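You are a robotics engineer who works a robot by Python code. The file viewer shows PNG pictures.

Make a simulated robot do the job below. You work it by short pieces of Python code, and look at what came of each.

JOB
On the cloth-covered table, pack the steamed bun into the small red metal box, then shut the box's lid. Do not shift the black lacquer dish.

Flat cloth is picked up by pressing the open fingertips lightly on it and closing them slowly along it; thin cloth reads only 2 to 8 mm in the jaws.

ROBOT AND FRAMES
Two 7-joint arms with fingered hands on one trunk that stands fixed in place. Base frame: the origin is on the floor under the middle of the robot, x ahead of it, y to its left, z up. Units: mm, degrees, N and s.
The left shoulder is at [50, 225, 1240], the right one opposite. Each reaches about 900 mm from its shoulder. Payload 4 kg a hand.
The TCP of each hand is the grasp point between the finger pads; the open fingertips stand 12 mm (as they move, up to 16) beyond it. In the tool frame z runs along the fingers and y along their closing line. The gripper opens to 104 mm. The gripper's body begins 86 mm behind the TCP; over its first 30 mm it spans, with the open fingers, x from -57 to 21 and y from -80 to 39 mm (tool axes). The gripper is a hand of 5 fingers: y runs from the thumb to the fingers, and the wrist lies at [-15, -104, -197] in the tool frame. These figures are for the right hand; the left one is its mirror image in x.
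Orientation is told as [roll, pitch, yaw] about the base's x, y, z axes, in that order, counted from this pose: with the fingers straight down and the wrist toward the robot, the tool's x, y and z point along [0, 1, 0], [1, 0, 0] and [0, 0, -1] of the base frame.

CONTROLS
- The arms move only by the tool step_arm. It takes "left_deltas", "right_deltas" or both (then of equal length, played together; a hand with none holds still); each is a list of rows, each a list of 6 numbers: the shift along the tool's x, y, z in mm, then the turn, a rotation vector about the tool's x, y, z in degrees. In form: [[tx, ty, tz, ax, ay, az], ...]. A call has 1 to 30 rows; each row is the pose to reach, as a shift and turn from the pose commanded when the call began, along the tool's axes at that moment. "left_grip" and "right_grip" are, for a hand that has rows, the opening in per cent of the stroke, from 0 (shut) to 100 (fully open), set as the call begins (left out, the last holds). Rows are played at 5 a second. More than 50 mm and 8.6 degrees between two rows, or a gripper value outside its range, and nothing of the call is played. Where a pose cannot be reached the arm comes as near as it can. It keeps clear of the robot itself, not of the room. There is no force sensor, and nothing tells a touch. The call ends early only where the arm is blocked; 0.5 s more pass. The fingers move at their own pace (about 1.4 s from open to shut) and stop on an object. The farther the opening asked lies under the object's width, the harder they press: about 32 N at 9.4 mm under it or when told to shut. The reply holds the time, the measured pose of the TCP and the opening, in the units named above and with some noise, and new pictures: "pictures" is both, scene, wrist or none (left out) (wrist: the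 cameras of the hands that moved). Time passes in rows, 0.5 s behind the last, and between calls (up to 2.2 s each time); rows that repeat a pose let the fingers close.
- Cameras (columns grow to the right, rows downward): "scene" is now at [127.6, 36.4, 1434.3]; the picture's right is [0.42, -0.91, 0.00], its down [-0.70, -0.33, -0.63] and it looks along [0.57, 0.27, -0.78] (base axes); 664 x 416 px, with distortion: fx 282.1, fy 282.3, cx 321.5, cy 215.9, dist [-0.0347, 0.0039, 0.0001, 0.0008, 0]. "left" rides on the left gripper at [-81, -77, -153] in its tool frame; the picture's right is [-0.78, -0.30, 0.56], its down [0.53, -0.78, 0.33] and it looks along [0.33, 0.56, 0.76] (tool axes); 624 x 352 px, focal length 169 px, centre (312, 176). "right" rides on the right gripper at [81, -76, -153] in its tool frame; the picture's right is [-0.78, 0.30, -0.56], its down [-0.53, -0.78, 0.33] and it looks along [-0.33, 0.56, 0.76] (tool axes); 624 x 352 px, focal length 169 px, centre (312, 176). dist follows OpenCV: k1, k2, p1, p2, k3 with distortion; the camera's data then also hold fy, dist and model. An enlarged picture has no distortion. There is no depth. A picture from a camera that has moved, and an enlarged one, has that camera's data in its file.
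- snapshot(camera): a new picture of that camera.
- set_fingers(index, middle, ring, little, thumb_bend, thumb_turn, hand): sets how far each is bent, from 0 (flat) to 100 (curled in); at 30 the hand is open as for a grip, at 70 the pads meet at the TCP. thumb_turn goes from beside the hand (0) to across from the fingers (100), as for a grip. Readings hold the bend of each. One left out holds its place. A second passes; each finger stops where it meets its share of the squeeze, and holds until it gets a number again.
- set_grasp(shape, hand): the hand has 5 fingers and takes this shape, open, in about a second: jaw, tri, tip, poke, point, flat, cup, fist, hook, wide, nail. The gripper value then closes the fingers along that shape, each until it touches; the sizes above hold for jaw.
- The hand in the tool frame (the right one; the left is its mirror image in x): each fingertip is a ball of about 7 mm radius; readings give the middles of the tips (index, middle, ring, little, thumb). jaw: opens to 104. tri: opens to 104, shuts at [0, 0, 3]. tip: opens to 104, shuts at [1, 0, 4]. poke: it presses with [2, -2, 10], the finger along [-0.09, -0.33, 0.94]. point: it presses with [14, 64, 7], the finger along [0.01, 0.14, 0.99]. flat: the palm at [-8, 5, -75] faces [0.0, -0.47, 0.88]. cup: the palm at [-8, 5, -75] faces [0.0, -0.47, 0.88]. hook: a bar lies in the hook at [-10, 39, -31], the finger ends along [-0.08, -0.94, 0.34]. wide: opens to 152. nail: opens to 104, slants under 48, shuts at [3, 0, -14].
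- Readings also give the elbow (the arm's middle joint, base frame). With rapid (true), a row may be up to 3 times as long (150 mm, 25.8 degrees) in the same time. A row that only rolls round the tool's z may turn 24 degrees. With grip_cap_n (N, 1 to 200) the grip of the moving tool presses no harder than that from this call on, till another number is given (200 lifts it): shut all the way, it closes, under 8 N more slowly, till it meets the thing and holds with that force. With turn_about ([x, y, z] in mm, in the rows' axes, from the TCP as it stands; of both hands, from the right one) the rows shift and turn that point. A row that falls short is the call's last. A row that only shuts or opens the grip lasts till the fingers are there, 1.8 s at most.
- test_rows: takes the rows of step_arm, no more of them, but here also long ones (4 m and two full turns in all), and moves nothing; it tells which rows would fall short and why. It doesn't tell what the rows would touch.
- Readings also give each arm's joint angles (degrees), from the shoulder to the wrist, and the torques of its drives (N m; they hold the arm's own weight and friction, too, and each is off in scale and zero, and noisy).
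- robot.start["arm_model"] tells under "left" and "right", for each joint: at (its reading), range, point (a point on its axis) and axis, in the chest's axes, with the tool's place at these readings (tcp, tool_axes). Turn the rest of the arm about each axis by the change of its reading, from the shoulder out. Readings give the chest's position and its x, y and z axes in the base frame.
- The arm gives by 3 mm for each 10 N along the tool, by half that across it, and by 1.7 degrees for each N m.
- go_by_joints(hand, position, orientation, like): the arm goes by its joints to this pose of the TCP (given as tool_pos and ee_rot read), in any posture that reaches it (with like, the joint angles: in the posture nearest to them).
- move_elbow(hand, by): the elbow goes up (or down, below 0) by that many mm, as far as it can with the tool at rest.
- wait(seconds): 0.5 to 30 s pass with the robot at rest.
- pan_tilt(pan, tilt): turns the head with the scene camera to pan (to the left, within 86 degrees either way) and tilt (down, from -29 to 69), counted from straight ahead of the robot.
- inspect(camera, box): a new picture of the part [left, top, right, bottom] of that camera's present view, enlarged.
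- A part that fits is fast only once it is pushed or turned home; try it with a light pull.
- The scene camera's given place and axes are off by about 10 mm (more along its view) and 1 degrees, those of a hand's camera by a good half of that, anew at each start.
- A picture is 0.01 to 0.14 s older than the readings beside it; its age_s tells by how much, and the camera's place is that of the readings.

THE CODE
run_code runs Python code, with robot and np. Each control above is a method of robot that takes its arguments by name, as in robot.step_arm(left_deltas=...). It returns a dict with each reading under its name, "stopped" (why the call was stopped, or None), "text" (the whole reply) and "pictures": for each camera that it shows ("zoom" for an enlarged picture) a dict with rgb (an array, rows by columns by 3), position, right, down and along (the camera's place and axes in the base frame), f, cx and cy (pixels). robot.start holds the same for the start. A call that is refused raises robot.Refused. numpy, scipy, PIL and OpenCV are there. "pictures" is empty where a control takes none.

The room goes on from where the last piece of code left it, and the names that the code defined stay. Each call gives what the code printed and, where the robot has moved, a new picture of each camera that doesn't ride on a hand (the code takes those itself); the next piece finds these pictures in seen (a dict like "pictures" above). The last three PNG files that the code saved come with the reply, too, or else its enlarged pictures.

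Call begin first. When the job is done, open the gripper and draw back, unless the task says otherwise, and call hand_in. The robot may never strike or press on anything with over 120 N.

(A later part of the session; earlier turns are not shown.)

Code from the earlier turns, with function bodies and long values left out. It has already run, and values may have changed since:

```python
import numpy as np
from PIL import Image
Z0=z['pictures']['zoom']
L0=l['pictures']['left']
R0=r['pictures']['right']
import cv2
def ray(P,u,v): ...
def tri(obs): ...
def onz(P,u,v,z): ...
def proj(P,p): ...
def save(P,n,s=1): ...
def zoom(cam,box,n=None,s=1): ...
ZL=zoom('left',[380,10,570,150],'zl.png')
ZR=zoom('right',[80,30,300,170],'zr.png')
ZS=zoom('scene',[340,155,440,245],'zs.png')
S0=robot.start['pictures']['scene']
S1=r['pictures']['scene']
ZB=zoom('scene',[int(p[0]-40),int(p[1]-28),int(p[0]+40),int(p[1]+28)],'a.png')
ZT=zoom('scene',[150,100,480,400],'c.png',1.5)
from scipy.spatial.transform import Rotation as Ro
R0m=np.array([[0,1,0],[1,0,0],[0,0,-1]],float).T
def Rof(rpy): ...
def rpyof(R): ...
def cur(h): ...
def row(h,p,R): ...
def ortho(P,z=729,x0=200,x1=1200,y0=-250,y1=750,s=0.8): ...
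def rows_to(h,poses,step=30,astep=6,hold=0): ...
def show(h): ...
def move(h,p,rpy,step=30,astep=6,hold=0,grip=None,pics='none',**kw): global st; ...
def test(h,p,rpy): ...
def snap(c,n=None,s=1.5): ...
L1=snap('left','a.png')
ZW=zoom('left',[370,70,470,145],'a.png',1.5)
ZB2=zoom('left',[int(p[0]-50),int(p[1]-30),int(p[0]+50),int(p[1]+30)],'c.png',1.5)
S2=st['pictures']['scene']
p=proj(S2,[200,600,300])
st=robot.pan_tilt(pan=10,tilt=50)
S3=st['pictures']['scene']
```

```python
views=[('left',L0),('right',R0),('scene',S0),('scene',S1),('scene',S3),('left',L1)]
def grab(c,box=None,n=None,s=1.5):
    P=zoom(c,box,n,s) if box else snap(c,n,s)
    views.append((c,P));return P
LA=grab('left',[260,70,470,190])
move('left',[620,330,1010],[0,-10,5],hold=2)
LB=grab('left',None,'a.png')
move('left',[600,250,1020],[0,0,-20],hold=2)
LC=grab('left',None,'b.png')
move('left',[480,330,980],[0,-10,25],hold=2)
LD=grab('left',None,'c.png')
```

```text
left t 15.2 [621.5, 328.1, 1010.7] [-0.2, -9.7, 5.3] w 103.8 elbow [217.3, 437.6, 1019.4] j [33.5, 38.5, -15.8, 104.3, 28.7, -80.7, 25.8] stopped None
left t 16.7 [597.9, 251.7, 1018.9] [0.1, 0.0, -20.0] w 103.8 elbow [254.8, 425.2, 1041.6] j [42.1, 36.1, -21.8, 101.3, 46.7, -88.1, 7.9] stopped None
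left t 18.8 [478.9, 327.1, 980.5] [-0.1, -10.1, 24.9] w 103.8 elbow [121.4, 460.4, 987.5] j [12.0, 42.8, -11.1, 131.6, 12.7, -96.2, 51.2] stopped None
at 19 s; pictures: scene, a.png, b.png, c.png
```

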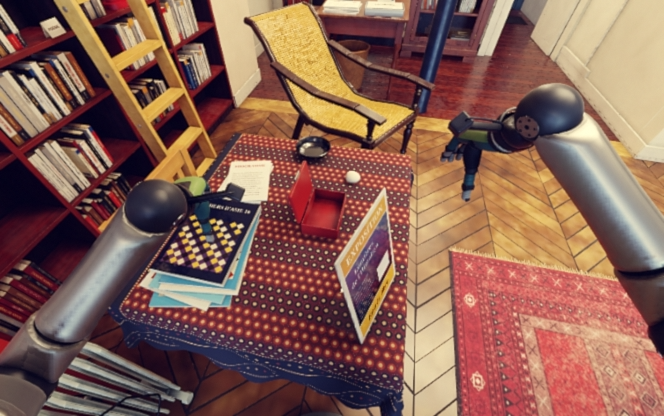

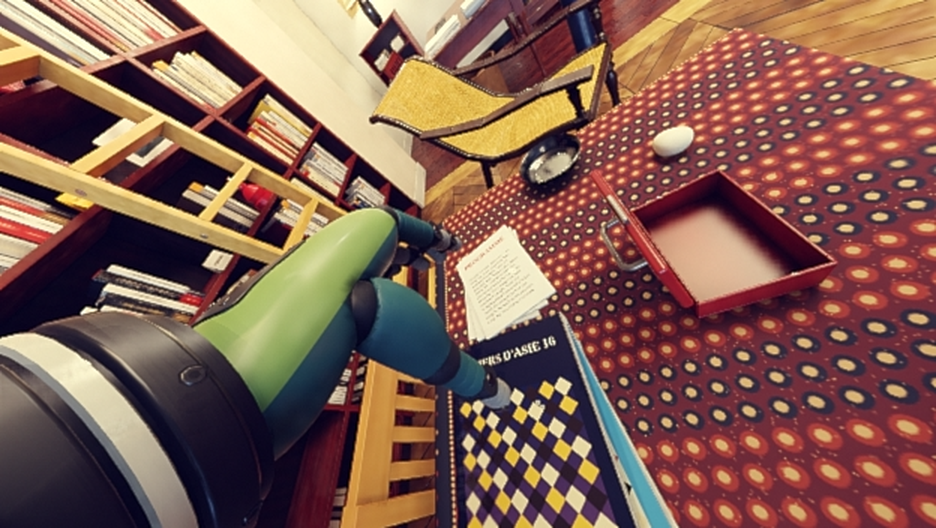

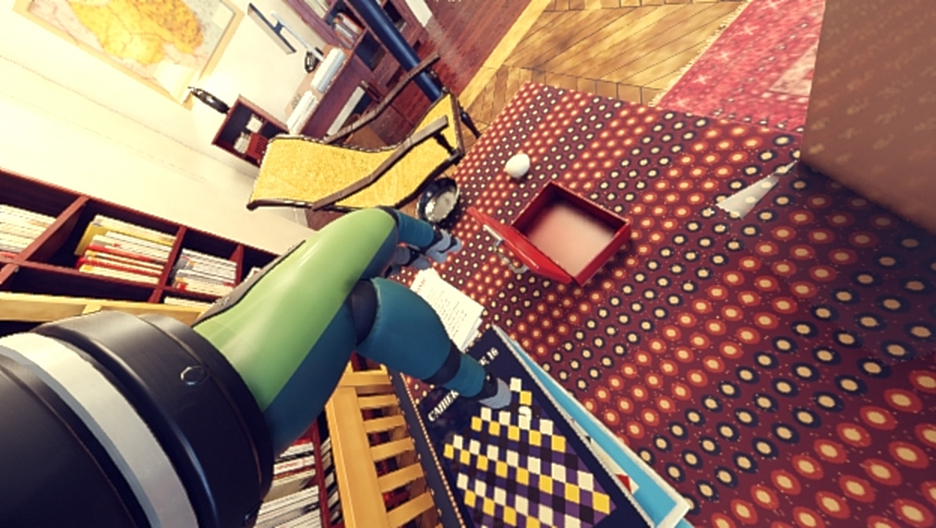

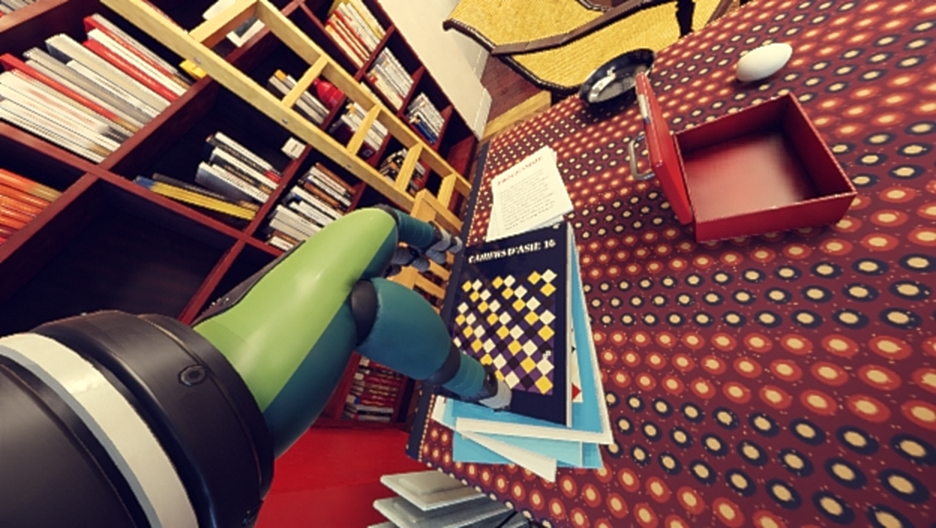

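```python
from scipy.optimize import least_squares
from scipy.spatial import cKDTree
cal={c:np.zeros(6) for c in ('left','right','scene')}
def fix(P,c,d=None):
    d=cal[c] if d is None else d
    Q=dict(P);A=np.array([P['right'],P['down'],P['along']],float).T
    Q['position']=np.array(P['position'],float)+A@d[:3]
    A=A@Ro.from_rotvec(d[3:],degrees=True).as_matrix()
    Q['right'],Q['down'],Q['along']=A.T;return Q
def projN(P,X):
    q=np.atleast_2d(X)-P['position'];w=q@P['along'];x=q@P['right']/w;y=q@P['down']/w
    if P.get('dist') is not None:
        k=P['dist'];r2=x*x+y*y;s=1+k[0]*r2+k[1]*r2*r2;x=x*s;y=y*s
    return np.stack([P['cx']+P['f']*x,P['cy']+P.get('fy',P['f'])*y],-1)
def raysN(P,uv):
    uv=np.array(uv,float).reshape(-1,1,2)
    K=np.array([[P['f'],0,P['cx']],[0,P.get('fy',P['f']),P['cy']],[0,0,1]])
    xy=cv2.undistortPoints(uv,K,np.array(P['dist'],float) if P.get('dist') is not None else None)[:,0]
    return P['along']+xy[:,:1]*P['right']+xy[:,1:]*P['down']
def onzN(P,uv,z):
    d=raysN(P,uv);return P['position']+d*((z-P['position'][2])/d[:,2:])
def h(u,v): return ((u+.5)/1.5-.5,(v+.5)/1.5-.5)
man={
'bun':[('left',LB,*h(673.5,141.5)),('left',LC,*h(517.5,165.5)),('left',LD,*h(763.5,62)),('left',ZB2,*h(461,260)),('left',ZL,294,51),('right',ZR,483.5,213),('scene',ZS,457,130),('scene',ZB,325,224)],
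'FRt':[('left',LB,*h(720,170)),('left',LC,*h(553,182)),('left',LD,*h(791,93)),('left',ZB2,*h(609,275)),('left',ZL,359,92),('right',ZR,414,234),('scene',ZS,411,201),('scene',ZB,283,347)],
'NRt':[('left',LB,*h(837,263)),('left',LC,*h(631,222)),('left',LD,*h(856,193)),('left',ZL,493,219),('scene',ZS,337,365),('left',ZW,*h(78,414))],
'NLt':[('left',LB,*h(698,304)),('left',LC,*h(578,277)),('left',LD,*h(694,223)),('left',ZL,291,292),('right',ZR,163,212),('scene',ZS,175,301)],
'NLb':[('left',LB,*h(699,318)),('left',LC,*h(582,286)),('left',LD,*h(697,242)),('left',ZL,285,321),('scene',ZS,169,345)],
'NRb':[('left',LB,*h(818,284)),('left',LD,*h(838,222)),('left',ZL,462,263),('scene',ZS,325,405),('left',ZW,*h(114,478))],
'FLt':[('right',ZR,336,154),('scene',ZS,263,150),('scene',ZB,43,326),('left',ZB2,*h(468,517))],
}
names=list(man);cams=['left','right','scene']
sig={'left':np.array([4,4,4,.5,.5,.5]),'right':np.array([4,4,4,.5,.5,.5]),'scene':np.array([7,7,12,.8,.8,.8])}
X0=np.array([tri([(P,u,v) for c,P,u,v in man[n]])[0] for n in names])
def resman(D,X):
    r=[]
    for n,x in zip(names,X):
        for c,P,u,v in man[n]:
            r+=list((projN(fix(P,c,D[c]),x)[0]-[u,v])*min(1,300/P['f'])/0.7)
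    for c in cams:r+=list(D[c]/sig[c])
    return r
def f(x): return resman({c:x[6*i:6*i+6] for i,c in enumerate(cams)},x[18:].reshape(-1,3))
s=least_squares(f,np.r_[np.zeros(18),X0.ravel()],loss='soft_l1')
for i,c in enumerate(cams): cal[c]=s.x[6*i:6*i+6];print(c,cal[c].round(2))
XM=s.x[18:].reshape(-1,3)
for n,x in zip(names,XM):print(n,x.round(1))
print(np.std(s.fun))
def dots(P):
    im=P['rgb'].astype(np.float32);g=cv2.GaussianBlur(im[...,1],(0,0),0.6)
    bg=cv2.morphologyEx(g,cv2.MORPH_OPEN,np.ones((15,15),np.uint8))
    m=((g-bg)>55).astype(np.uint8)
    n,lab,stt,cen=cv2.connectedComponentsWithStats(m)
    out=[]
    for i in range(1,n):
        if 4<=stt[i,4]<=200 and stt[i,4]>0.4*stt[i,2]*stt[i,3]:
            ys,xs=np.nonzero(lab==i);w=(g-bg)[ys,xs]-40;out.append([xs@w/w.sum(),ys@w/w.sum()])
    return np.array(out)
```

```text
left [-0.31  2.75  6.3  -0.59  0.02  0.07]
right [-1.67 -2.07 -3.95  0.44 -0.57  0.04]
scene [-2.23 -0.53  2.09  0.38 -0.22  0.29]
bun [912.1  42.6 749.6]
FRt [794.8  54.7 779.3]
NRt [637.7  62.1 780. ]
NLt [643.7 171.1 779.3]
NLb [641.9 170.8 735.5]
NRb [637.5  62.1 731.9]
FLt [800.4 162.6 780.5]
0.755117970165562
at 19 s; pictures: none, as the robot has not moved
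```

```python
V=[('left',P) for P in (L0,L1,LB,LC,LD)]+[('right',R0),('scene',Z0),('scene',ZT)]
DV=[dots(P) for c,P in V]
zt=732.
def okreg(X):
    x,y=X[:,0],X[:,1]
    return (x>330)&(x<1020)&(y>-130)&(y<280)&~((x>620)&(y>20)&(y<230)&(x<990))&~((x<620)&(y<60))
for it in range(3):
    W=[onzN(fix(P,c),d,zt) for (c,P),d in zip(V,DV)]
    pairs=[]
    for i in range(len(V)):
        for j in range(i+1,len(V)):
            a=np.nonzero(okreg(W[i]))[0];T=cKDTree(W[j]);dd,k=T.query(W[i][a]);m=dd<(7 if it==0 else 3.5)
            if m.sum()>10: pairs.append((i,j,a[m],k[m]))
    def f2(x):
        D={c:x[6*i:6*i+6] for i,c in enumerate(cams)};z=x[18]
        Wn=[onzN(fix(P,c,D[c]),d,z)[:,:2]+x[19+2*i:21+2*i] for i,((c,P),d) in enumerate(zip(V,DV))]
        r=[((Wn[i][a]-Wn[j][k])/3).ravel() for i,j,a,k in pairs]
        n0=19+2*len(V)
        return np.r_[np.concatenate(r),x[19:n0]/0.7,resman(D,x[n0:].reshape(-1,3))]
    s=least_squares(f2,np.r_[np.concatenate([cal[c] for c in cams]),zt,np.zeros(2*len(V)),XM.ravel()],loss='soft_l1')
    for i,c in enumerate(cams): cal[c]=s.x[6*i:6*i+6]
    zt=s.x[18];XM=s.x[19+2*len(V):].reshape(-1,3)
    print(it,sum(len(p[2]) for p in pairs),zt,np.std(s.fun),s.x[19:19+2*len(V)].round(1))
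for c in cams:print(c,cal[c].round(2))
for n,x in zip(names,XM):print(n,x.round(1))
```

```text
0 3801 731.9107045682076 0.24153647090680325 [-0.7 -0.2 -0.9  0.2 -0.2 -0.1  0.3  0.5  0.7 -0.2  0.1 -0.   0.   0.1
  0.5 -0.3]
1 3743 731.7166238703103 0.18144472211074492 [-0.7 -0.1 -1.   0.2 -0.2 -0.1  0.3  0.5  0.6 -0.1  0.1 -0.1 -0.   0.2
  0.5 -0.4]
2 3746 731.7281951460832 0.18068363641505825 [-0.7 -0.1 -1.   0.2 -0.2 -0.1  0.3  0.5  0.6 -0.1  0.1 -0.1 -0.   0.2
  0.5 -0.4]
left [ 1.46  5.41  8.53 -0.51 -0.02 -0.16]
right [-3.06 -4.34 -5.29  0.27 -0.3  -0.28]
scene [-3.21  3.02  0.95  0.55 -0.2  -0.03]
bun [913.8  43.1 747. ]
FRt [796.   55.2 776.7]
NRt [638.   62.7 777.8]
NLt [643.9 171.6 776.8]
NLb [642.  171.3 733.5]
NRb [638.2  62.4 729.2]
FLt [801.5 163.6 777.4]
at 19 s; pictures: none, as the robot has not moved
```

```python
def triC(obs): return tri([(fix(P,c),u,v) for c,P,u,v in obs])
def sil(P,u,v):
    im=P['rgb'].astype(int);m=((im[...,1]>85)&(im[...,1]>0.72*im[...,0])&(im[...,2]>0.5*im[...,0])).astype(np.uint8)
    m=cv2.morphologyEx(m,cv2.MORPH_OPEN,np.ones((9,9),np.uint8))
    n,lab=cv2.connectedComponents(m);k=lab[int(v),int(u)]
    cs,_=cv2.findContours((lab==k).astype(np.uint8),cv2.RETR_EXTERNAL,cv2.CHAIN_APPROX_NONE)
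    return cs[0][:,0].astype(float)
S=[(fix(P,c),sil(P,u,v)) for c,P,u,v in [('left',ZB2,*h(461,260)),('left',ZL,294,51),('right',ZR,483.5,213),('scene',ZS,457,130),('scene',ZB,325,224)]]
def fe(x):
    Rm=Ro.from_euler('z',x[6],degrees=True).as_matrix();A=np.diag(1/x[3:6])@Rm.T;r=[]
    for P,c in S:
        d=raysN(P,c[::3])@A.T;d/=np.linalg.norm(d,axis=1)[:,None];o=A@(P['position']-x[:3])
        r.append((np.linalg.norm(np.cross(d,o),axis=1)-1)*20)
    return np.concatenate(r)
s=least_squares(fe,[914,43,747,22,27,18,0],loss='soft_l1');print(s.x.round(1),np.std(s.fun))
print('sign far top',triC([('right',ZR,303,301),('scene',ZS,626,210),('scene',ZB,549,304)]))
print('sign near top',onz(fix(ZT,'scene'),506/1.5,400/1.5,1018))
print('sign bottom',onz(fix(ZT,'scene'),575/1.5,562/1.5,731),onz(fix(ZT,'scene'),631/1.5,408/1.5,731),onz(fix(ZW,'left'),*h(527,113),735),onz(fix(ZW,'left'),*h(310,335),735))
print('lid far top',triC([('left',ZL,171,82),('right',ZR,318,36),('scene',ZS,248,19)]))
print('lid near top',triC([('left',ZL,264,213),('right',ZR,79,66),('scene',ZS,150,168)]))
print('dish',triC([('left',ZL,80,88),('right',ZR,452,70),('scene',Z0,305,82)]))
for pitch in (0,-15,-30):
    a=np.radians(-10)
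    test('left',[50+800*np.cos(a),225+800*np.sin(a),765],[0,pitch,-10])
```

```text
[915.5  43.  747.9  27.8  24.4  14.8  27.5] 0.8633264035923941
sign far top (array([ 580. ,  -35.8, 1021.5]), [0.3, 0.3, 0.5])
sign near top [ 381.1   39.  1018. ]
sign bottom [350.5 -39.1 731. ] [ 548.  -112.8  731. ] [ 549.5 -109.5  735. ] [586.2  -8.8 735. ]
lid far top (array([803.4, 190.6, 885.6]), [0.9, 1.1, 0.7])
lid near top (array([645.6, 198.1, 888. ]), [0.5, 0.8, 0.9])
dish (array([1037. ,  214.5,  770.9]), [2.5, 0.3, 2.2])
left hand would fall short: row 1 (row 1: the arm is stretched; short by 72.0 mm and 6.0 degrees; no clear posture reaches the last pose from here)
left fingertips at the last pose, as now bent (base frame): [[895.0, 73.0, 761.0], [899.0, 89.0, 760.0], [903.0, 106.0, 764.0], [903.0, 121.0, 783.0], [781.0, 99.0, 762.0]]
left hand would fall short: row 1 (row 1: the arm is stretched; short by 42.0 mm and 3.0 degrees; no clear posture reaches the last pose from here)
left fingertips at the last pose, as now bent (base frame): [[894.0, 73.0, 776.0], [898.0, 89.0, 775.0], [901.0, 106.0, 779.0], [896.0, 122.0, 797.0], [783.0, 98.0, 747.0]]
left hand would fall short: row 1 (row 1: the arm is stretched; short by 31.0 mm and 3.0 degrees; no clear posture reaches the last pose from here)
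left fingertips at the last pose, as now bent (base frame): [[889.0, 74.0, 790.0], [893.0, 90.0, 790.0], [895.0, 107.0, 794.0], [886.0, 124.0, 809.0], [790.0, 97.0, 733.0]]
at 19 s; pictures: scene
```

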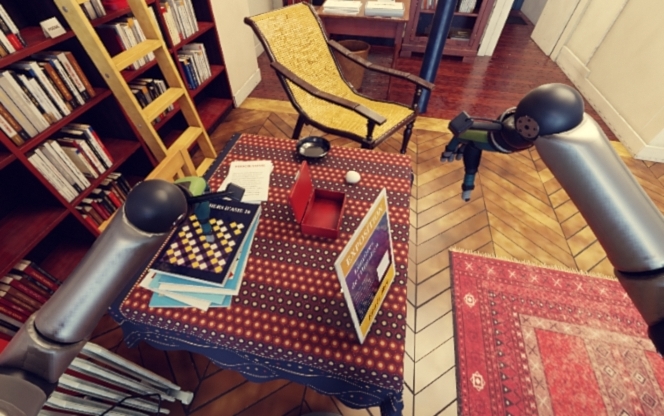

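```python
SG=np.array([[350,-39,731],[548,-112,731],[580,-36,1021],[381,39,1021]],float)
def dsign(p):
    a=SG[1]-SG[0];b=SG[3]-SG[0];q=np.array(p)-SG[0]
    s_=np.clip(q@a/(a@a),0,1);t_=np.clip(q@b/(b@b),0,1)
    return np.linalg.norm(q-s_*a-t_*b)
def clear(p,rpy):
    R=Rof(rpy) if np.ndim(rpy)==1 else rpy;p=np.array(p,float)
    W=p+R@[15,-104,-197];sh=np.array([50,225,1240.])
    o={'cam':dsign(p+R@[-81,-77,-153])-35,'wrist':dsign(W)-55,'hand':min(dsign(p+R@np.array(q))-r for q,r in (([15,-20,-100],50),([15,-60,-145],50),([0,-45,-40],25)))}
    o['arm']=min(dsign(W+(sh-W)*t)-50 for t in np.linspace(0,.5,8));o['reach']=np.linalg.norm(W-sh)
    return {k:round(float(v)) for k,v in o.items()}
for p,rpy in (([540,230,900],[0,-20,-5]),([560,170,820],[0,-20,-5]),([600,115,805],[0,-20,-5]),([635,110,805],[0,-20,-3]),([641,110,758],[0,-20,-3]),([780,70,790],[0,-30,-12]),([780,70,820],[0,-30,-12])):
    print(p,clear(p,rpy));
test('left',[560,170,820],[0,-20,-5])
move('left',[530,230,900],[0,-20,-5],grip=25)
move('left',[570,170,820],[0,-20,-5],hold=1)
print(st['left_fingertips'],st['left_bend'])
LE=grab('left',None,'a.png')
st=robot.pan_tilt(pan=5,tilt=50)
zoom('scene',[170,120,400,300],'b.png',1.5)
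```

```text
[540, 230, 900] {'cam': 89, 'wrist': 167, 'hand': 172, 'arm': 172, 'reach': 380}
[560, 170, 820] {'cam': 59, 'wrist': 114, 'hand': 138, 'arm': 116, 'reach': 441}
[600, 115, 805] {'cam': 27, 'wrist': 77, 'hand': 106, 'arm': 70, 'reach': 487}
[635, 110, 805] {'cam': 31, 'wrist': 79, 'hand': 110, 'arm': 64, 'reach': 517}
[641, 110, 758] {'cam': 46, 'wrist': 94, 'hand': 125, 'arm': 71, 'reach': 549}
[780, 70, 790] {'cam': 70, 'wrist': 125, 'hand': 147, 'arm': 73, 'reach': 649}
[780, 70, 820] {'cam': 61, 'wrist': 117, 'hand': 139, 'arm': 75, 'reach': 634}
every row is in reach
left fingertips at the last pose, as now bent (base frame): [[616.0, 162.0, 836.0], [619.0, 178.0, 836.0], [620.0, 195.0, 840.0], [612.0, 211.0, 856.0], [507.0, 177.0, 797.0]]
left t 20.5 [531.0, 233.2, 899.3] [0.0, -19.9, -4.9] w 27.3 elbow [103.2, 446.1, 973.2] j [7.5, 40.8, -23.2, 120.5, 9.6, -57.6, 38.1] stopped None
left t 21.8 [570.0, 168.7, 819.1] [-0.1, -20.1, -4.8] w 26.1 elbow [127.2, 373.0, 930.9] j [11.0, 26.7, -30.2, 104.6, -2.7, -50.6, 38.2] stopped None
[[-6.4, 20.7, 3.8], [11.1, 20.2, 4.1], [26.8, 21.2, -0.2], [42.3, 23.0, -12.2], [-0.2, -20.8, 2.8]] [61.0, 60.0, 60.0, 60.0, 60.0, 100.0]
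at 23 s; pictures: scene, a.png, b.png
```

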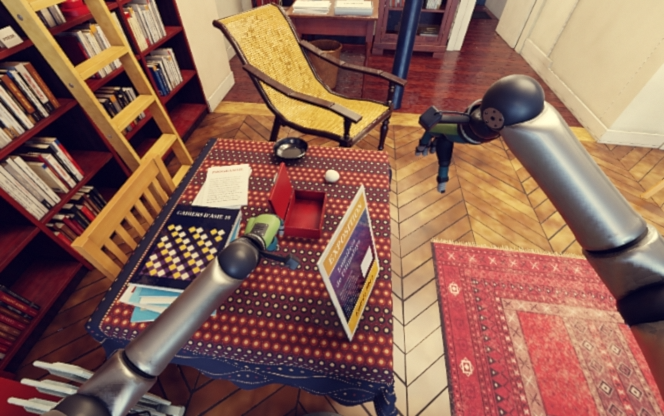

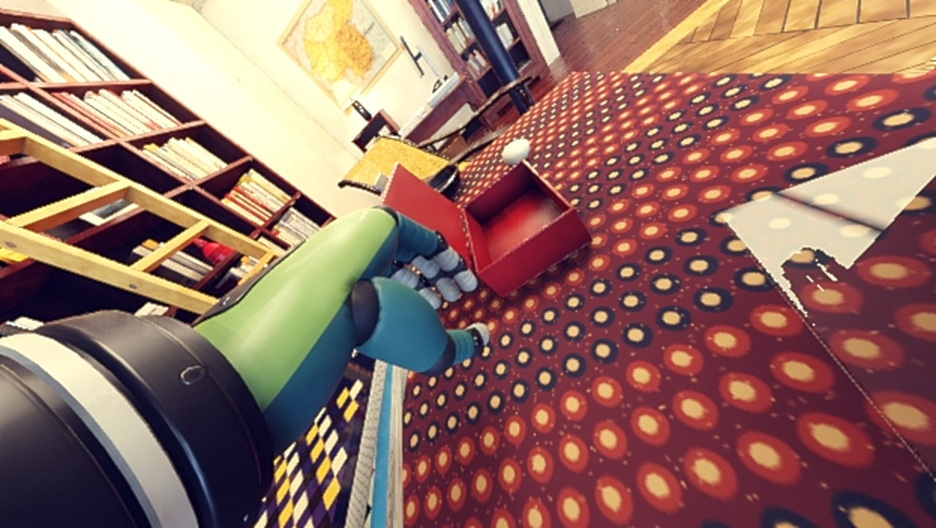

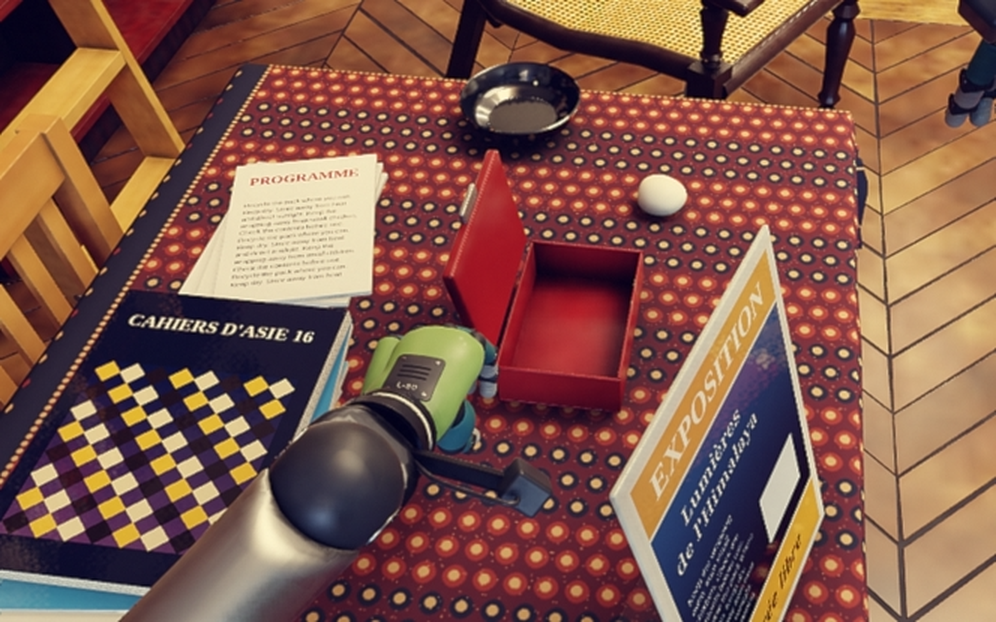

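```python
move('left',[600,112,806],[0,-20,-3],step=20)
move('left',[638,109,800],[0,-20,-3],step=15,hold=1)
LF=grab('left',[200,80,420,260],'a.png')
zoom('scene',[240,170,380,280],'b.png',1.5)
def tips(hn='left'):
    p,R=cur(hn);return (p+np.array(st[hn+'_fingertips'])@R.T).round(1)
print(tips(),st['left_joint torques'])
```

```text
left t 24.1 [600.2, 112.4, 805.6] [0.4, -20.0, -3.5] w 26.1 elbow [160.5, 317.0, 918.0] j [16.2, 16.7, -33.7, 95.4, -10.5, -51.9, 40.0] stopped None
left t 25.2 [638.0, 108.5, 800.4] [-0.2, -20.1, -2.9] w 26.1 elbow [186.7, 299.0, 926.4] j [21.0, 14.0, -33.3, 86.9, -9.4, -48.6, 39.4] stopped None
[[658.4 101.  804. ]
 [658.9 118.5 803.5]
 [659.2 134.3 807.8]
 [657.6 149.9 819.6]
 [619.4 109.2 790.6]] [16.5, 0.77, 4.09, 7.77, -0.41, 1.34, -0.05]
at 25 s; pictures: scene, a.png, b.png
```

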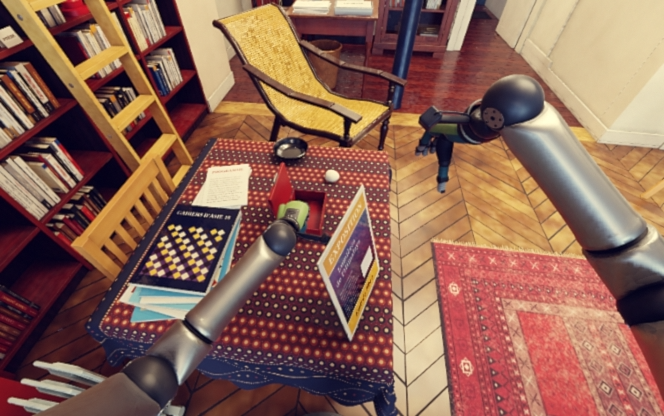

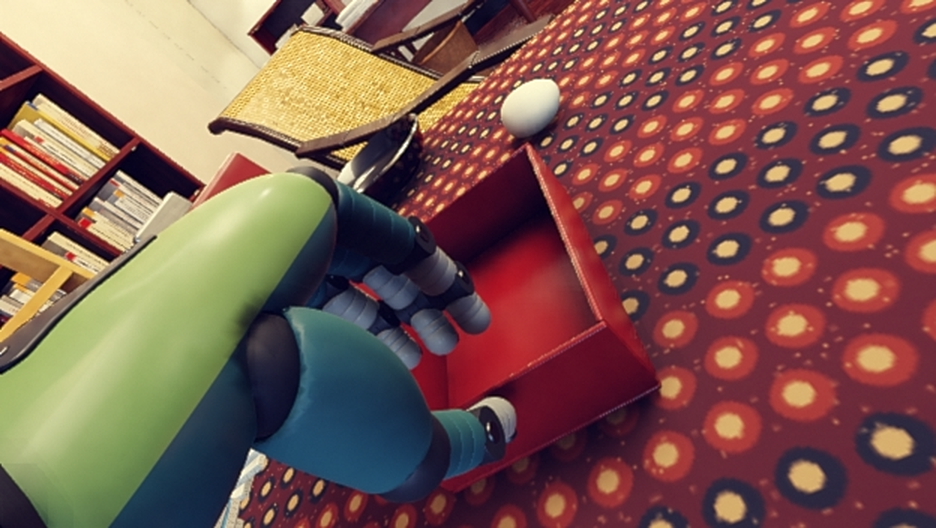

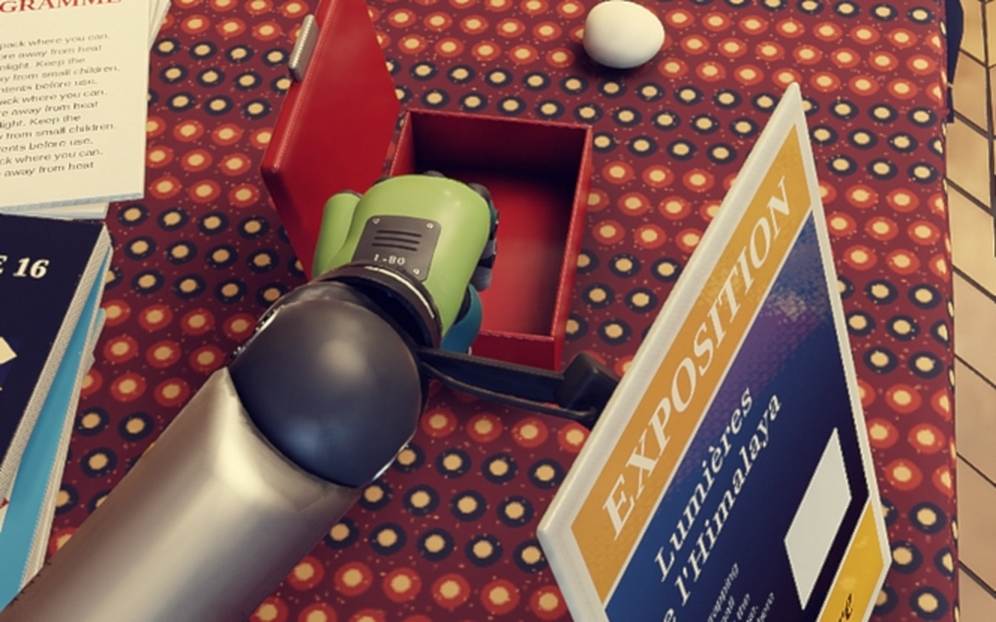

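```python
def torq(n=4,hn='left'):
    global st
    T=[]
    for i in range(n):
        st=robot.wait(seconds=0.5);T.append(st[hn+'_joint torques'])
    return np.mean(T,0).round(2)
move('left',[641,109,756],[0,-20,-3],step=10,hold=1)
T0=torq();print(T0)
ZA=zoom('scene',[240,170,380,280])
move('left',[641,109,756],[0,-20,-3],hold=6,grip=0)
print(st['left_fingertips'],st['left_bend'],torq(2))
move('left',[635,109,756],[0,-20,-3],step=2,hold=1)
print(st['left_fingertips'],st['left_bend'],torq(2))
LF=grab('left',[200,80,420,260],'a.png')
ZA2=zoom('scene',[240,170,380,280],'b.png',1.5)
Image.fromarray((ZA['rgb']//2+ZA2['rgb']//2)).resize((996,622)).save('c.png')
```

```text
left t 26.5 [640.9, 108.2, 757.9] [-0.4, -20.0, -2.8] w 26.1 elbow [181.6, 288.8, 922.1] j [20.1, 11.9, -32.9, 79.4, -13.1, -41.5, 41.6] stopped None
[15.38  0.55  3.1   6.27 -0.3   0.75 -0.11]
left t 30.5 [641.5, 110.4, 752.5] [0.5, -19.7, -3.3] w 0.4 elbow [187.1, 285.8, 924.1] j [20.3, 12.0, -33.2, 78.6, -13.1, -41.2, 41.2] stopped None
[[-5.9, 3.0, 3.2], [8.4, 4.2, 3.3], [27.7, 2.8, 0.1], [43.2, 6.7, -12.3], [-0.6, -7.9, 1.8]] [71.0, 71.0, 71.0, 71.0, 68.0, 100.0] [ 1.81e+01  4.00e-01  4.46e+00  8.09e+00 -5.00e-01  1.19e+00  1.00e-02]
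left t 32.7 [635.8, 109.4, 756.6] [0.2, -19.7, -3.1] w 0.3 elbow [179.8, 288.4, 920.9] j [19.3, 12.3, -33.0, 80.5, -13.3, -42.2, 41.3] stopped None
[[-5.6, 3.6, 3.5], [9.2, 2.3, 3.5], [27.8, 2.6, -0.6], [41.9, 5.2, -12.9], [-2.4, -7.9, 2.5]] [71.0, 71.0, 71.0, 72.0, 67.0, 100.0] [20.06 -0.14  4.36  9.62 -0.57  1.88 -0.04]
at 34 s; pictures: scene, a.png, b.png, c.png
```

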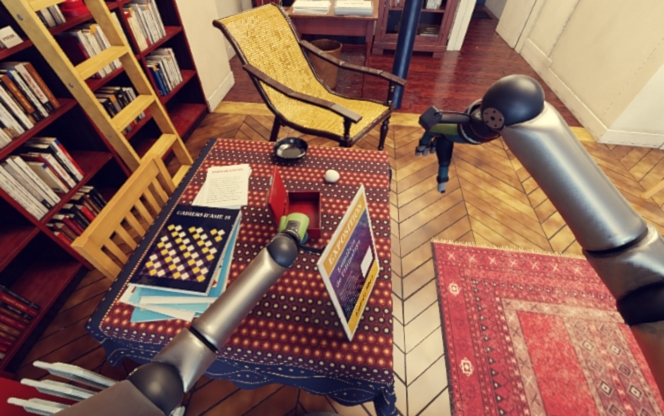

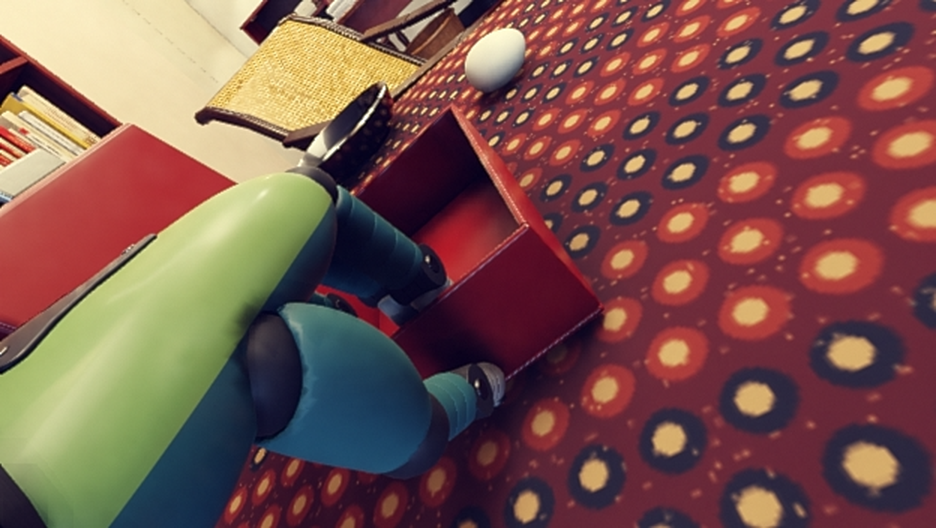

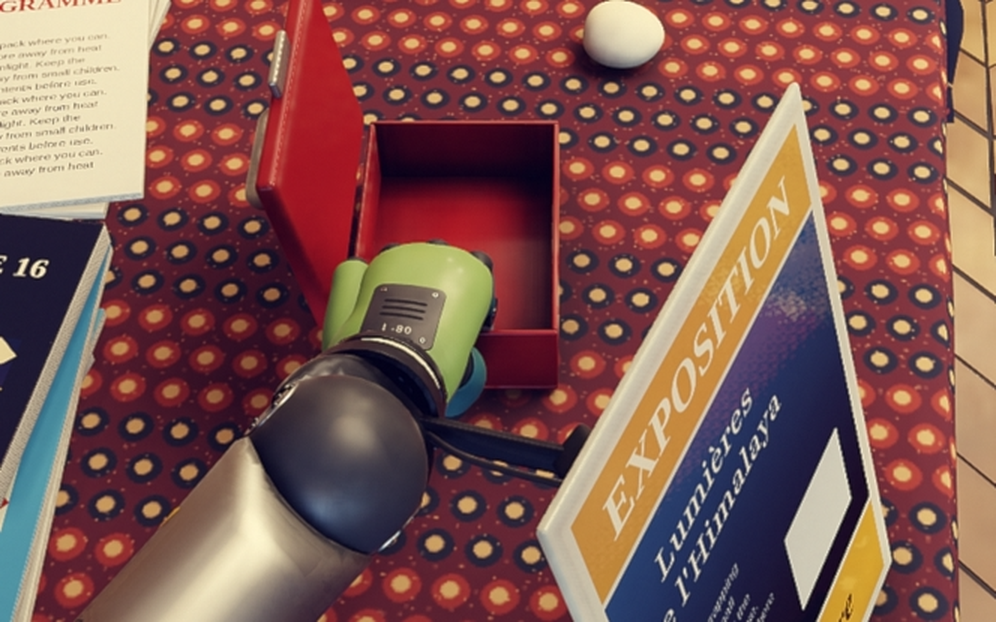

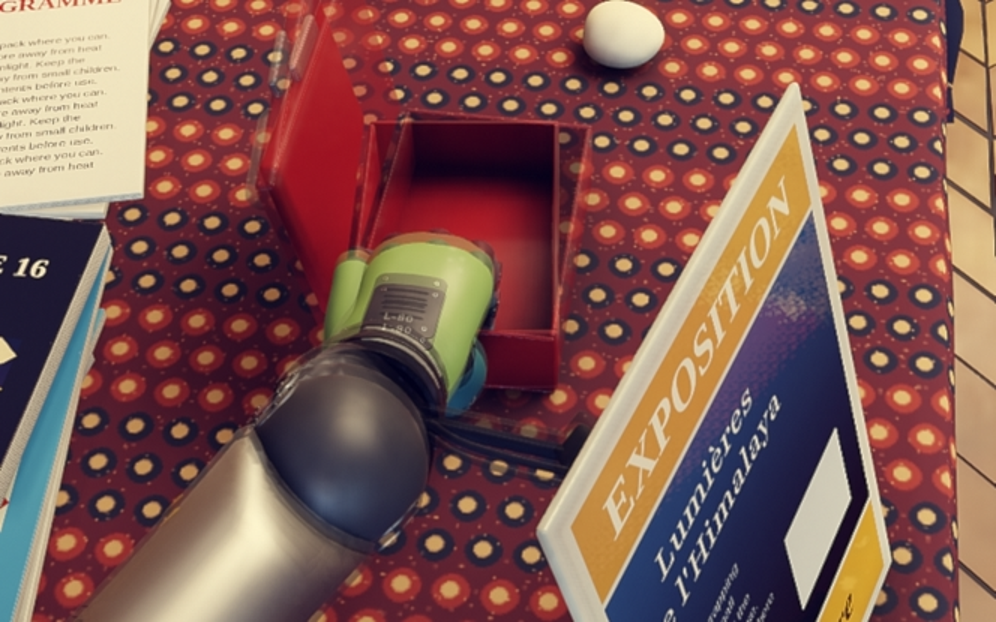

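```python
move('left',[635,109,772],[0,-24,-3],step=3,astep=1,hold=2)
print(st['left_fingertips'],st['left_bend'],torq(2))
LF=grab('left',[200,80,420,260],'a.png')
ZA3=zoom('scene',[240,170,380,280],'b.png',1.5)
ZR3=zoom('right',[80,30,300,170],'c.png',1.5)
```

```text
left t 35.3 [634.1, 109.0, 772.9] [-0.3, -24.2, -2.8] w 0.0 elbow [167.5, 291.3, 913.0] j [17.2, 12.7, -32.3, 83.9, -17.9, -40.2, 44.3] stopped None
[[-5.7, 5.0, 3.3], [12.1, 1.5, 2.8], [27.1, 1.6, -0.8], [42.0, 4.4, -13.0], [-2.4, -7.9, 2.5]] [71.0, 71.0, 72.0, 71.0, 67.0, 100.0] [21.91 -0.29  4.78 11.34 -0.96  2.92 -0.19]
at 36 s; pictures: scene, a.png, b.png, c.png
```

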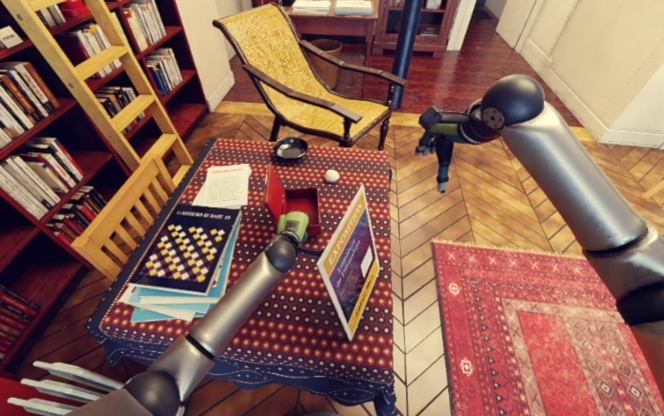

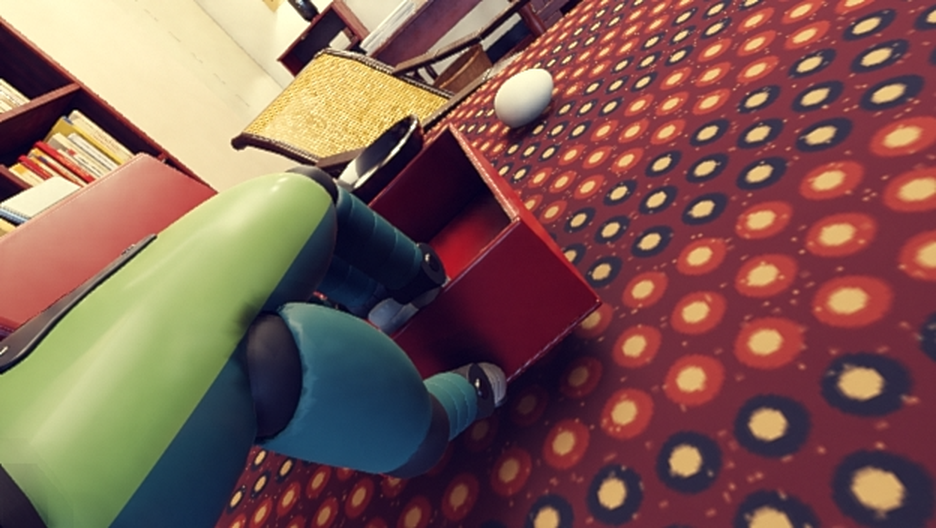

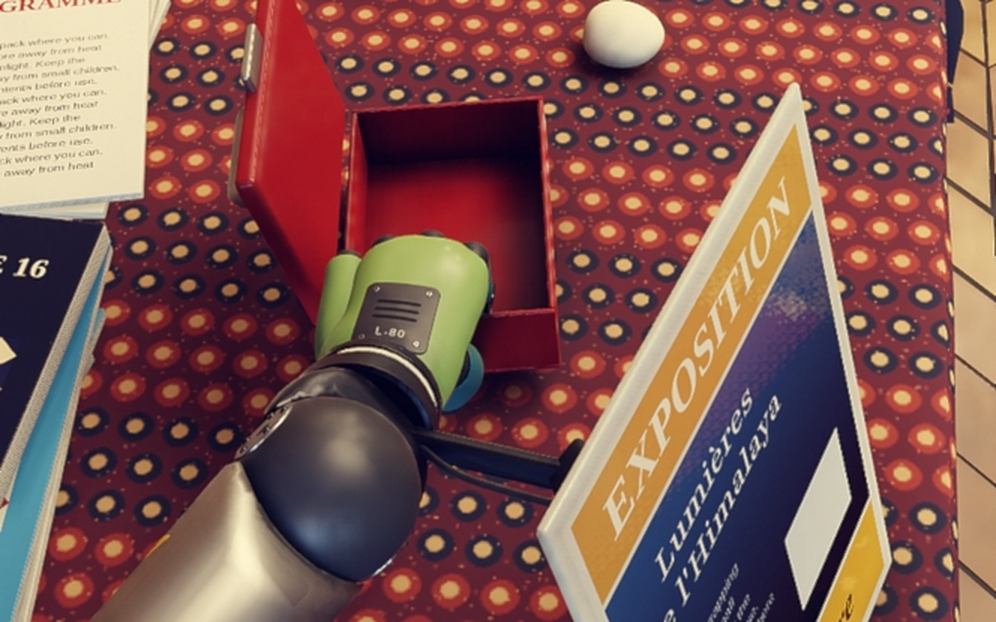

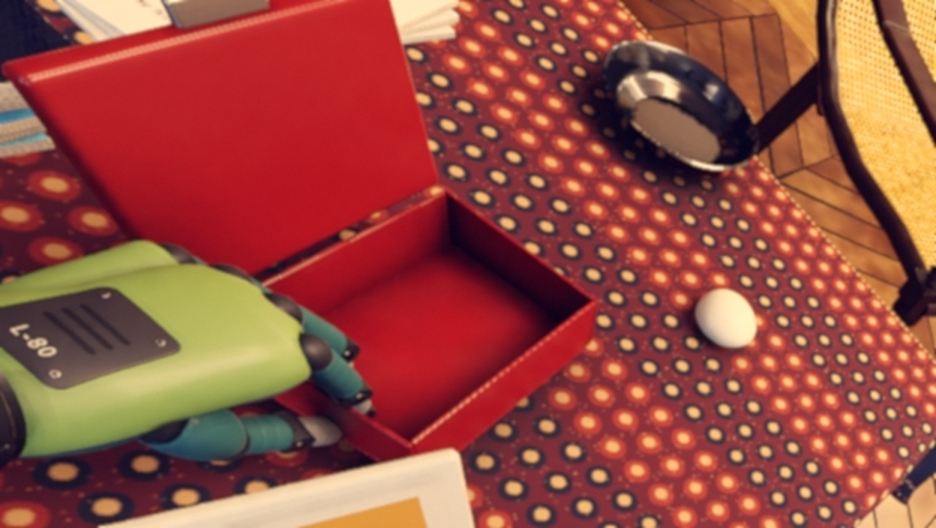

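```python
BL,BW,BH=158.,109.,46.
BP={'NRt':[0,0,BH],'NLt':[0,BW,BH],'FRt':[BL,0,BH],'FLt':[BL,BW,BH],'NRb':[0,0,0],'NLb':[0,BW,0],'FRb':[BL,0,0],'FLb':[BL,BW,0]}
def boxfit(obs,x0=None,flat=False):
    def f(x):
        R=Ro.from_euler('xyz',x[3:],degrees=True).as_matrix()
        r=[(projN(fix(P,c),x[:3]+R@BP[n])[0]-h(u,v))*min(1,600/P['f']) for c,P,n,u,v in obs]
        if flat:r.append([10*(x[2]-731),20*x[3],20*x[4]])
        return np.concatenate(r)
    s=least_squares(f,[640,60,731,0,0,0] if x0 is None else x0);x=s.x
    R=Ro.from_euler('xyz',x[3:],degrees=True).as_matrix()
    print('box',x.round(1),'rms',np.std(s.fun).round(2))
    print({n:list((x[:3]+R@BP[n]).round()) for n in ('NRb','NLb','FRb','FLb')});return x
bx=boxfit([('scene',ZA3,'FRt',542,98),('scene',ZA3,'FLt',353,111),('scene',ZA3,'NRt',557,312),('scene',ZA3,'NRb',560,367),('right',ZR3,'FRt',599,299),('right',ZR3,'FLt',442,187),('right',ZR3,'NRt',411,449),('left',LF,'FRt',451,124),('left',LF,'NRt',520,218),('left',LF,'NRb',601,303)])
```

```text
box [ 6.410e+02  6.160e+01  7.545e+02 -2.300e+00  6.000e-01  7.900e+00] rms 1.57
{'NRb': [np.float64(641.0), np.float64(62.0), np.float64(755.0)], 'NLb': [np.float64(626.0), np.float64(169.0), np.float64(750.0)], 'FRb': [np.float64(798.0), np.float64(83.0), np.float64(753.0)], 'FLb': [np.float64(783.0), np.float64(191.0), np.float64(749.0)]}
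at 36 s; pictures: none, as the robot has not moved
```

```python
np.set_printoptions(suppress=True,legacy='1.25')
def setbox(x):
    global Bp,BR
    p,R=cur('left');Bp=R.T@(x[:3]-p);BR=R.T@Ro.from_euler('xyz',x[3:],degrees=True).as_matrix()
    print('box in tool',Bp.round(1),Ro.from_matrix(R0m@BR).as_euler('xyz',degrees=True).round(1))
def boxat(p,rpy):
    R=Rof(rpy) if np.ndim(rpy)==1 else rpy
    o=np.array(p)+R@Bp;Rb=R@BR
    return o,Rb
def pb(p,rpy,bun=(915.5,43,747.5)):
    o,Rb=boxat(p,rpy)
    print(p,rpy,{n:list((o+Rb@BP[n]).round()) for n in ('NRb','NLb','FRb','FLb')},'eul',Ro.from_matrix(Rb).as_euler('xyz',degrees=True).round(1),'bun in box',(Rb.T@(np.array(bun)-o)).round(1),clear(p,rpy))
setbox(bx)
for p,rpy in (([640,109,800],[0,-24,-6]),([730,80,805],[0,-24,-14]),([803,48,812],[0,-20,-15]),([803,48,802],[0,-15,-15])): pb(p,rpy)
test('left',[803,48,812],[0,-20,-15]);test('left',[803,48,802],[0,-15,-15])
move('left',[640,109,800],[0,-24,-6],step=6,astep=1)
move('left',[730,80,806],[0,-24,-14],step=10,astep=1,hold=1)
print(st['left_fingertips'],st['left_bend'],st['left_joint torques'])
LF=zoom('left',[200,80,420,260],'a.png',1.5)
ZA3=zoom('scene',[240,140,380,250],'b.png',1.5)
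ZR3=zoom('right',[110,30,300,150],'c.png',1.5)
```

```text
box in tool [-46.9   1.1  20.6] [ 2.7 24.  11.7]
[640, 109, 800] [0, -24, -6] {'NRb': [644.0, 61.0, 782.0], 'NLb': [635.0, 170.0, 778.0], 'FRb': [802.0, 74.0, 780.0], 'FLb': [793.0, 183.0, 777.0]} eul [-2.   0.5  4.7] bun in box [268.9 -39.4 -33.4] {'cam': 39, 'wrist': 90, 'hand': 118, 'arm': 72, 'reach': 522}
[730, 80, 805] [0, -24, -14] {'NRb': [728.0, 32.0, 787.0], 'NLb': [734.0, 141.0, 783.0], 'FRb': [886.0, 23.0, 785.0], 'FLb': [892.0, 132.0, 782.0]} eul [-2.   0.5 -3.3] bun in box [187.1  22.8 -36.9] {'cam': 57, 'wrist': 116, 'hand': 135, 'arm': 78, 'reach': 600}
[803, 48, 812] [0, -20, -15] {'NRb': [799.0, 1.0, 793.0], 'NLb': [807.0, 109.0, 791.0], 'FRb': [956.0, -11.0, 781.0], 'FLb': [964.0, 98.0, 779.0]} eul [-1.3  4.4 -4.3] bun in box [116.5  51.7 -35.6] {'cam': 73, 'wrist': 111, 'hand': 144, 'arm': 77, 'reach': 670}
[803, 48, 802] [0, -15, -15] {'NRb': [797.0, 1.0, 782.0], 'NLb': [805.0, 110.0, 782.0], 'FRb': [953.0, -10.0, 757.0], 'FLb': [960.0, 99.0, 756.0]} eul [-0.3  9.3 -4.1] bun in box [119.2  50.5 -15.5] {'cam': 80, 'wrist': 113, 'hand': 150, 'arm': 79, 'reach': 681}
every row is in reach
left fingertips at the last pose, as now bent (base frame): [[807.0, 41.0, 813.0], [808.0, 59.0, 812.0], [810.0, 75.0, 814.0], [812.0, 89.0, 827.0], [795.0, 48.0, 809.0]]
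every row is in reach
left fingertips at the last pose, as now bent (base frame): [[806.0, 41.0, 802.0], [808.0, 59.0, 802.0], [810.0, 75.0, 804.0], [813.0, 89.0, 817.0], [795.0, 48.0, 800.0]]
left t 37.7 [639.0, 109.6, 799.9] [0.0, -24.5, -5.8] w 0.0 elbow [178.1, 308.6, 927.8] j [19.4, 15.6, -33.7, 87.1, -11.5, -41.7, 40.4] stopped None
left t 40.2 [731.3, 79.0, 806.7] [0.2, -23.7, -14.3] w 0.0 elbow [270.9, 284.3, 977.5] j [37.4, 12.1, -41.3, 63.3, 5.7, -30.5, 30.0] stopped None
[[-5.7, 5.0, 3.3], [12.1, 1.5, 2.8], [26.9, 0.3, 0.0], [43.1, 2.6, -13.4], [-0.3, -7.5, 2.1]] [71.0, 71.0, 72.0, 72.0, 67.0, 100.0] [28.52, -0.01, 6.99, 10.45, -0.67, 3.39, -0.15]
at 40 s; pictures: scene, a.png, b.png, c.png
```

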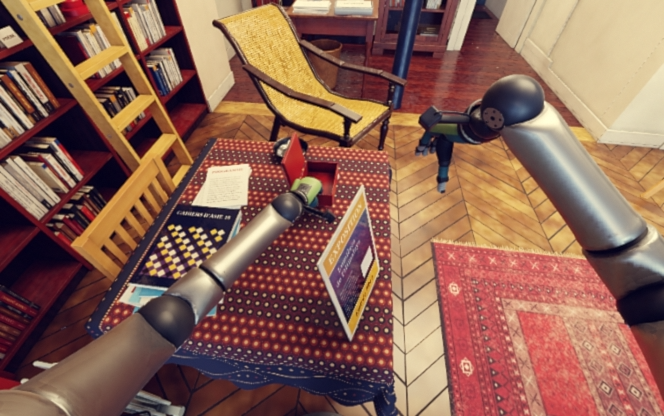

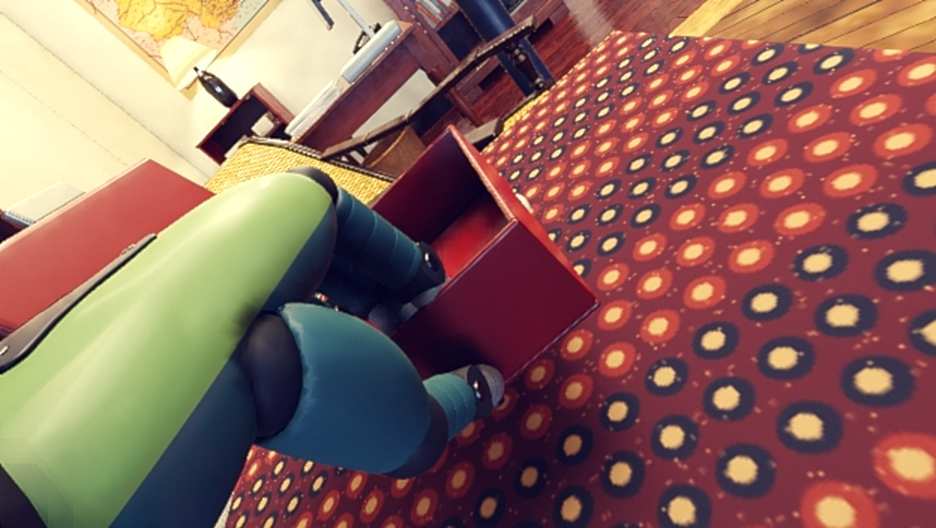

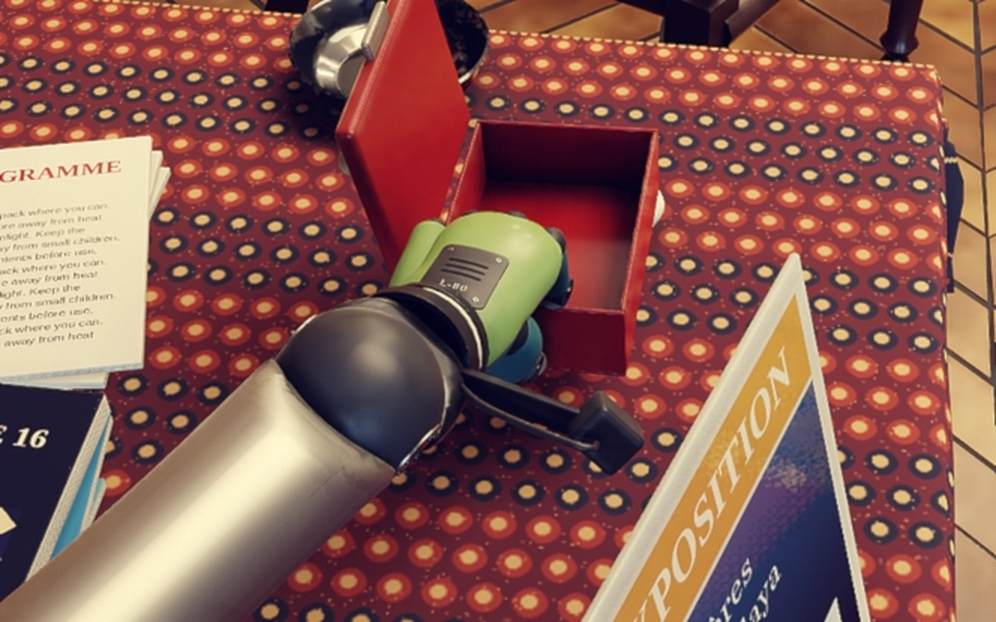

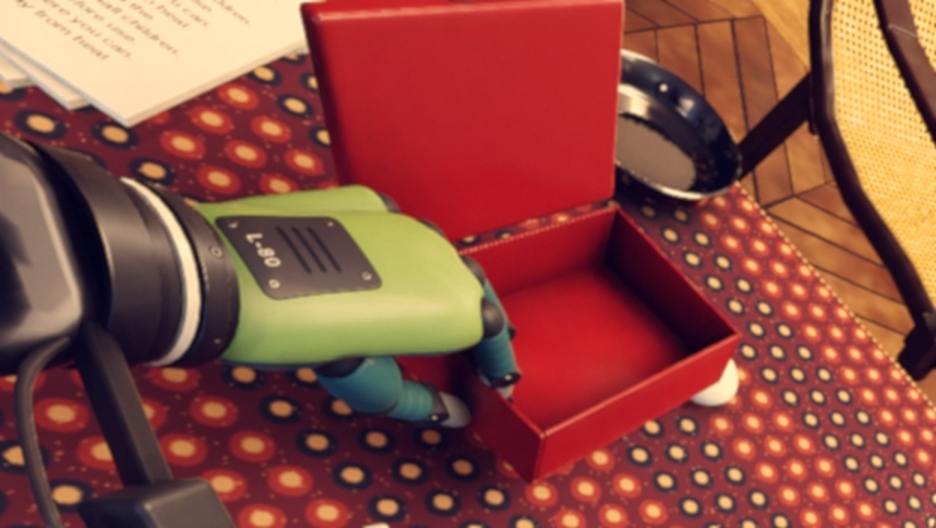

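```python
CR=np.array([[-0.78,0.30,-0.56],[-0.53,-0.78,0.33],[-0.33,0.56,0.76]])
def rview(cam,rpy):
    R=Rof(rpy);p=np.array(cam)-R@[81,-76,-153];W=p+R@[-15,-104,-197]
    uv=[]
    for q in ([930,40,745],[740,100,745]):
        c=CR@(R.T@(np.array(q)-cam));uv.append((np.array([312,176])+169*c[:2]/c[2]).round())
    low=min((p+R@np.array(q))[2] for q in ([0,-60,10],[0,60,10],[-58,60,0]))
    print(cam,rpy,'tcp',p.round(),'W',W.round(),'reach',round(np.linalg.norm(W-[50,-225,1240])),uv,'low',round(low),'sign',round(dsign(cam)),round(dsign(W)))
    return p
for cam in ([640,-230,880],[620,-240,860]):
  for rpy in ([0,-45,10],[0,-45,25],[0,-60,25],[0,-60,40],[20,-50,20],[0,-30,25]): rview(cam,rpy)
```

```text
[640, -230, 880] [0, -45, 10] tcp [ 814. -282.  826.] W [ 607. -333.  891.] reach 666 [array([108., 101.]), array([-629., -110.])] low 776 sign 172 260
[640, -230, 880] [0, -45, 25] tcp [ 821. -235.  826.] W [ 634. -339.  891.] reach 690 [array([186., 136.]), array([-56.,  59.])] low 776 sign 172 271
[640, -230, 880] [0, -60, 25] tcp [ 829. -231.  869.] W [ 633. -339.  878.] reach 696 [array([146., 181.]), array([-194.,  109.])] low 812 sign 172 268
[640, -230, 880] [0, -60, 40] tcp [ 823. -182.  869.] W [ 662. -337.  878.] reach 720 [array([205., 206.]), array([ 37., 162.])] low 812 sign 172 276
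[640, -230, 880] [20, -50, 20] tcp [ 817. -191.  828.] W [ 653. -337.  864.] reach 719 [array([221., 184.]), array([ 57., 169.])] low 776 sign 172 270
[640, -230, 880] [0, -30, 25] tcp [ 803. -243.  785.] W [ 639. -337.  904.] reach 687 [array([217.,  93.]), array([15., 10.])] low 747 sign 172 273
[620, -240, 860] [0, -45, 10] tcp [ 794. -292.  806.] W [ 587. -343.  871.] reach 662 [array([122.,  89.]), array([-440., -111.])] low 756 sign 169 262
[620, -240, 860] [0, -45, 25] tcp [ 801. -245.  806.] W [ 614. -349.  871.] reach 685 [array([196., 127.]), array([-9., 48.])] low 756 sign 169 271
[620, -240, 860] [0, -60, 25] tcp [ 809. -241.  849.] W [ 613. -349.  858.] reach 692 [array([159., 171.]), array([-108.,   96.])] low 792 sign 169 268
[620, -240, 860] [0, -60, 40] tcp [ 803. -192.  849.] W [ 642. -347.  858.] reach 715 [array([216., 196.]), array([ 73., 151.])] low 792 sign 169 274
[620, -240, 860] [20, -50, 20] tcp [ 797. -201.  808.] W [ 633. -347.  844.] reach 715 [array([228., 174.]), array([ 84., 153.])] low 756 sign 169 269
[620, -240, 860] [0, -30, 25] tcp [ 783. -253.  765.] W [ 619. -347.  884.] reach 682 [array([226.,  83.]), array([46., -3.])] low 727 sign 169 273
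at 40 s; pictures: none, as the robot has not moved
```

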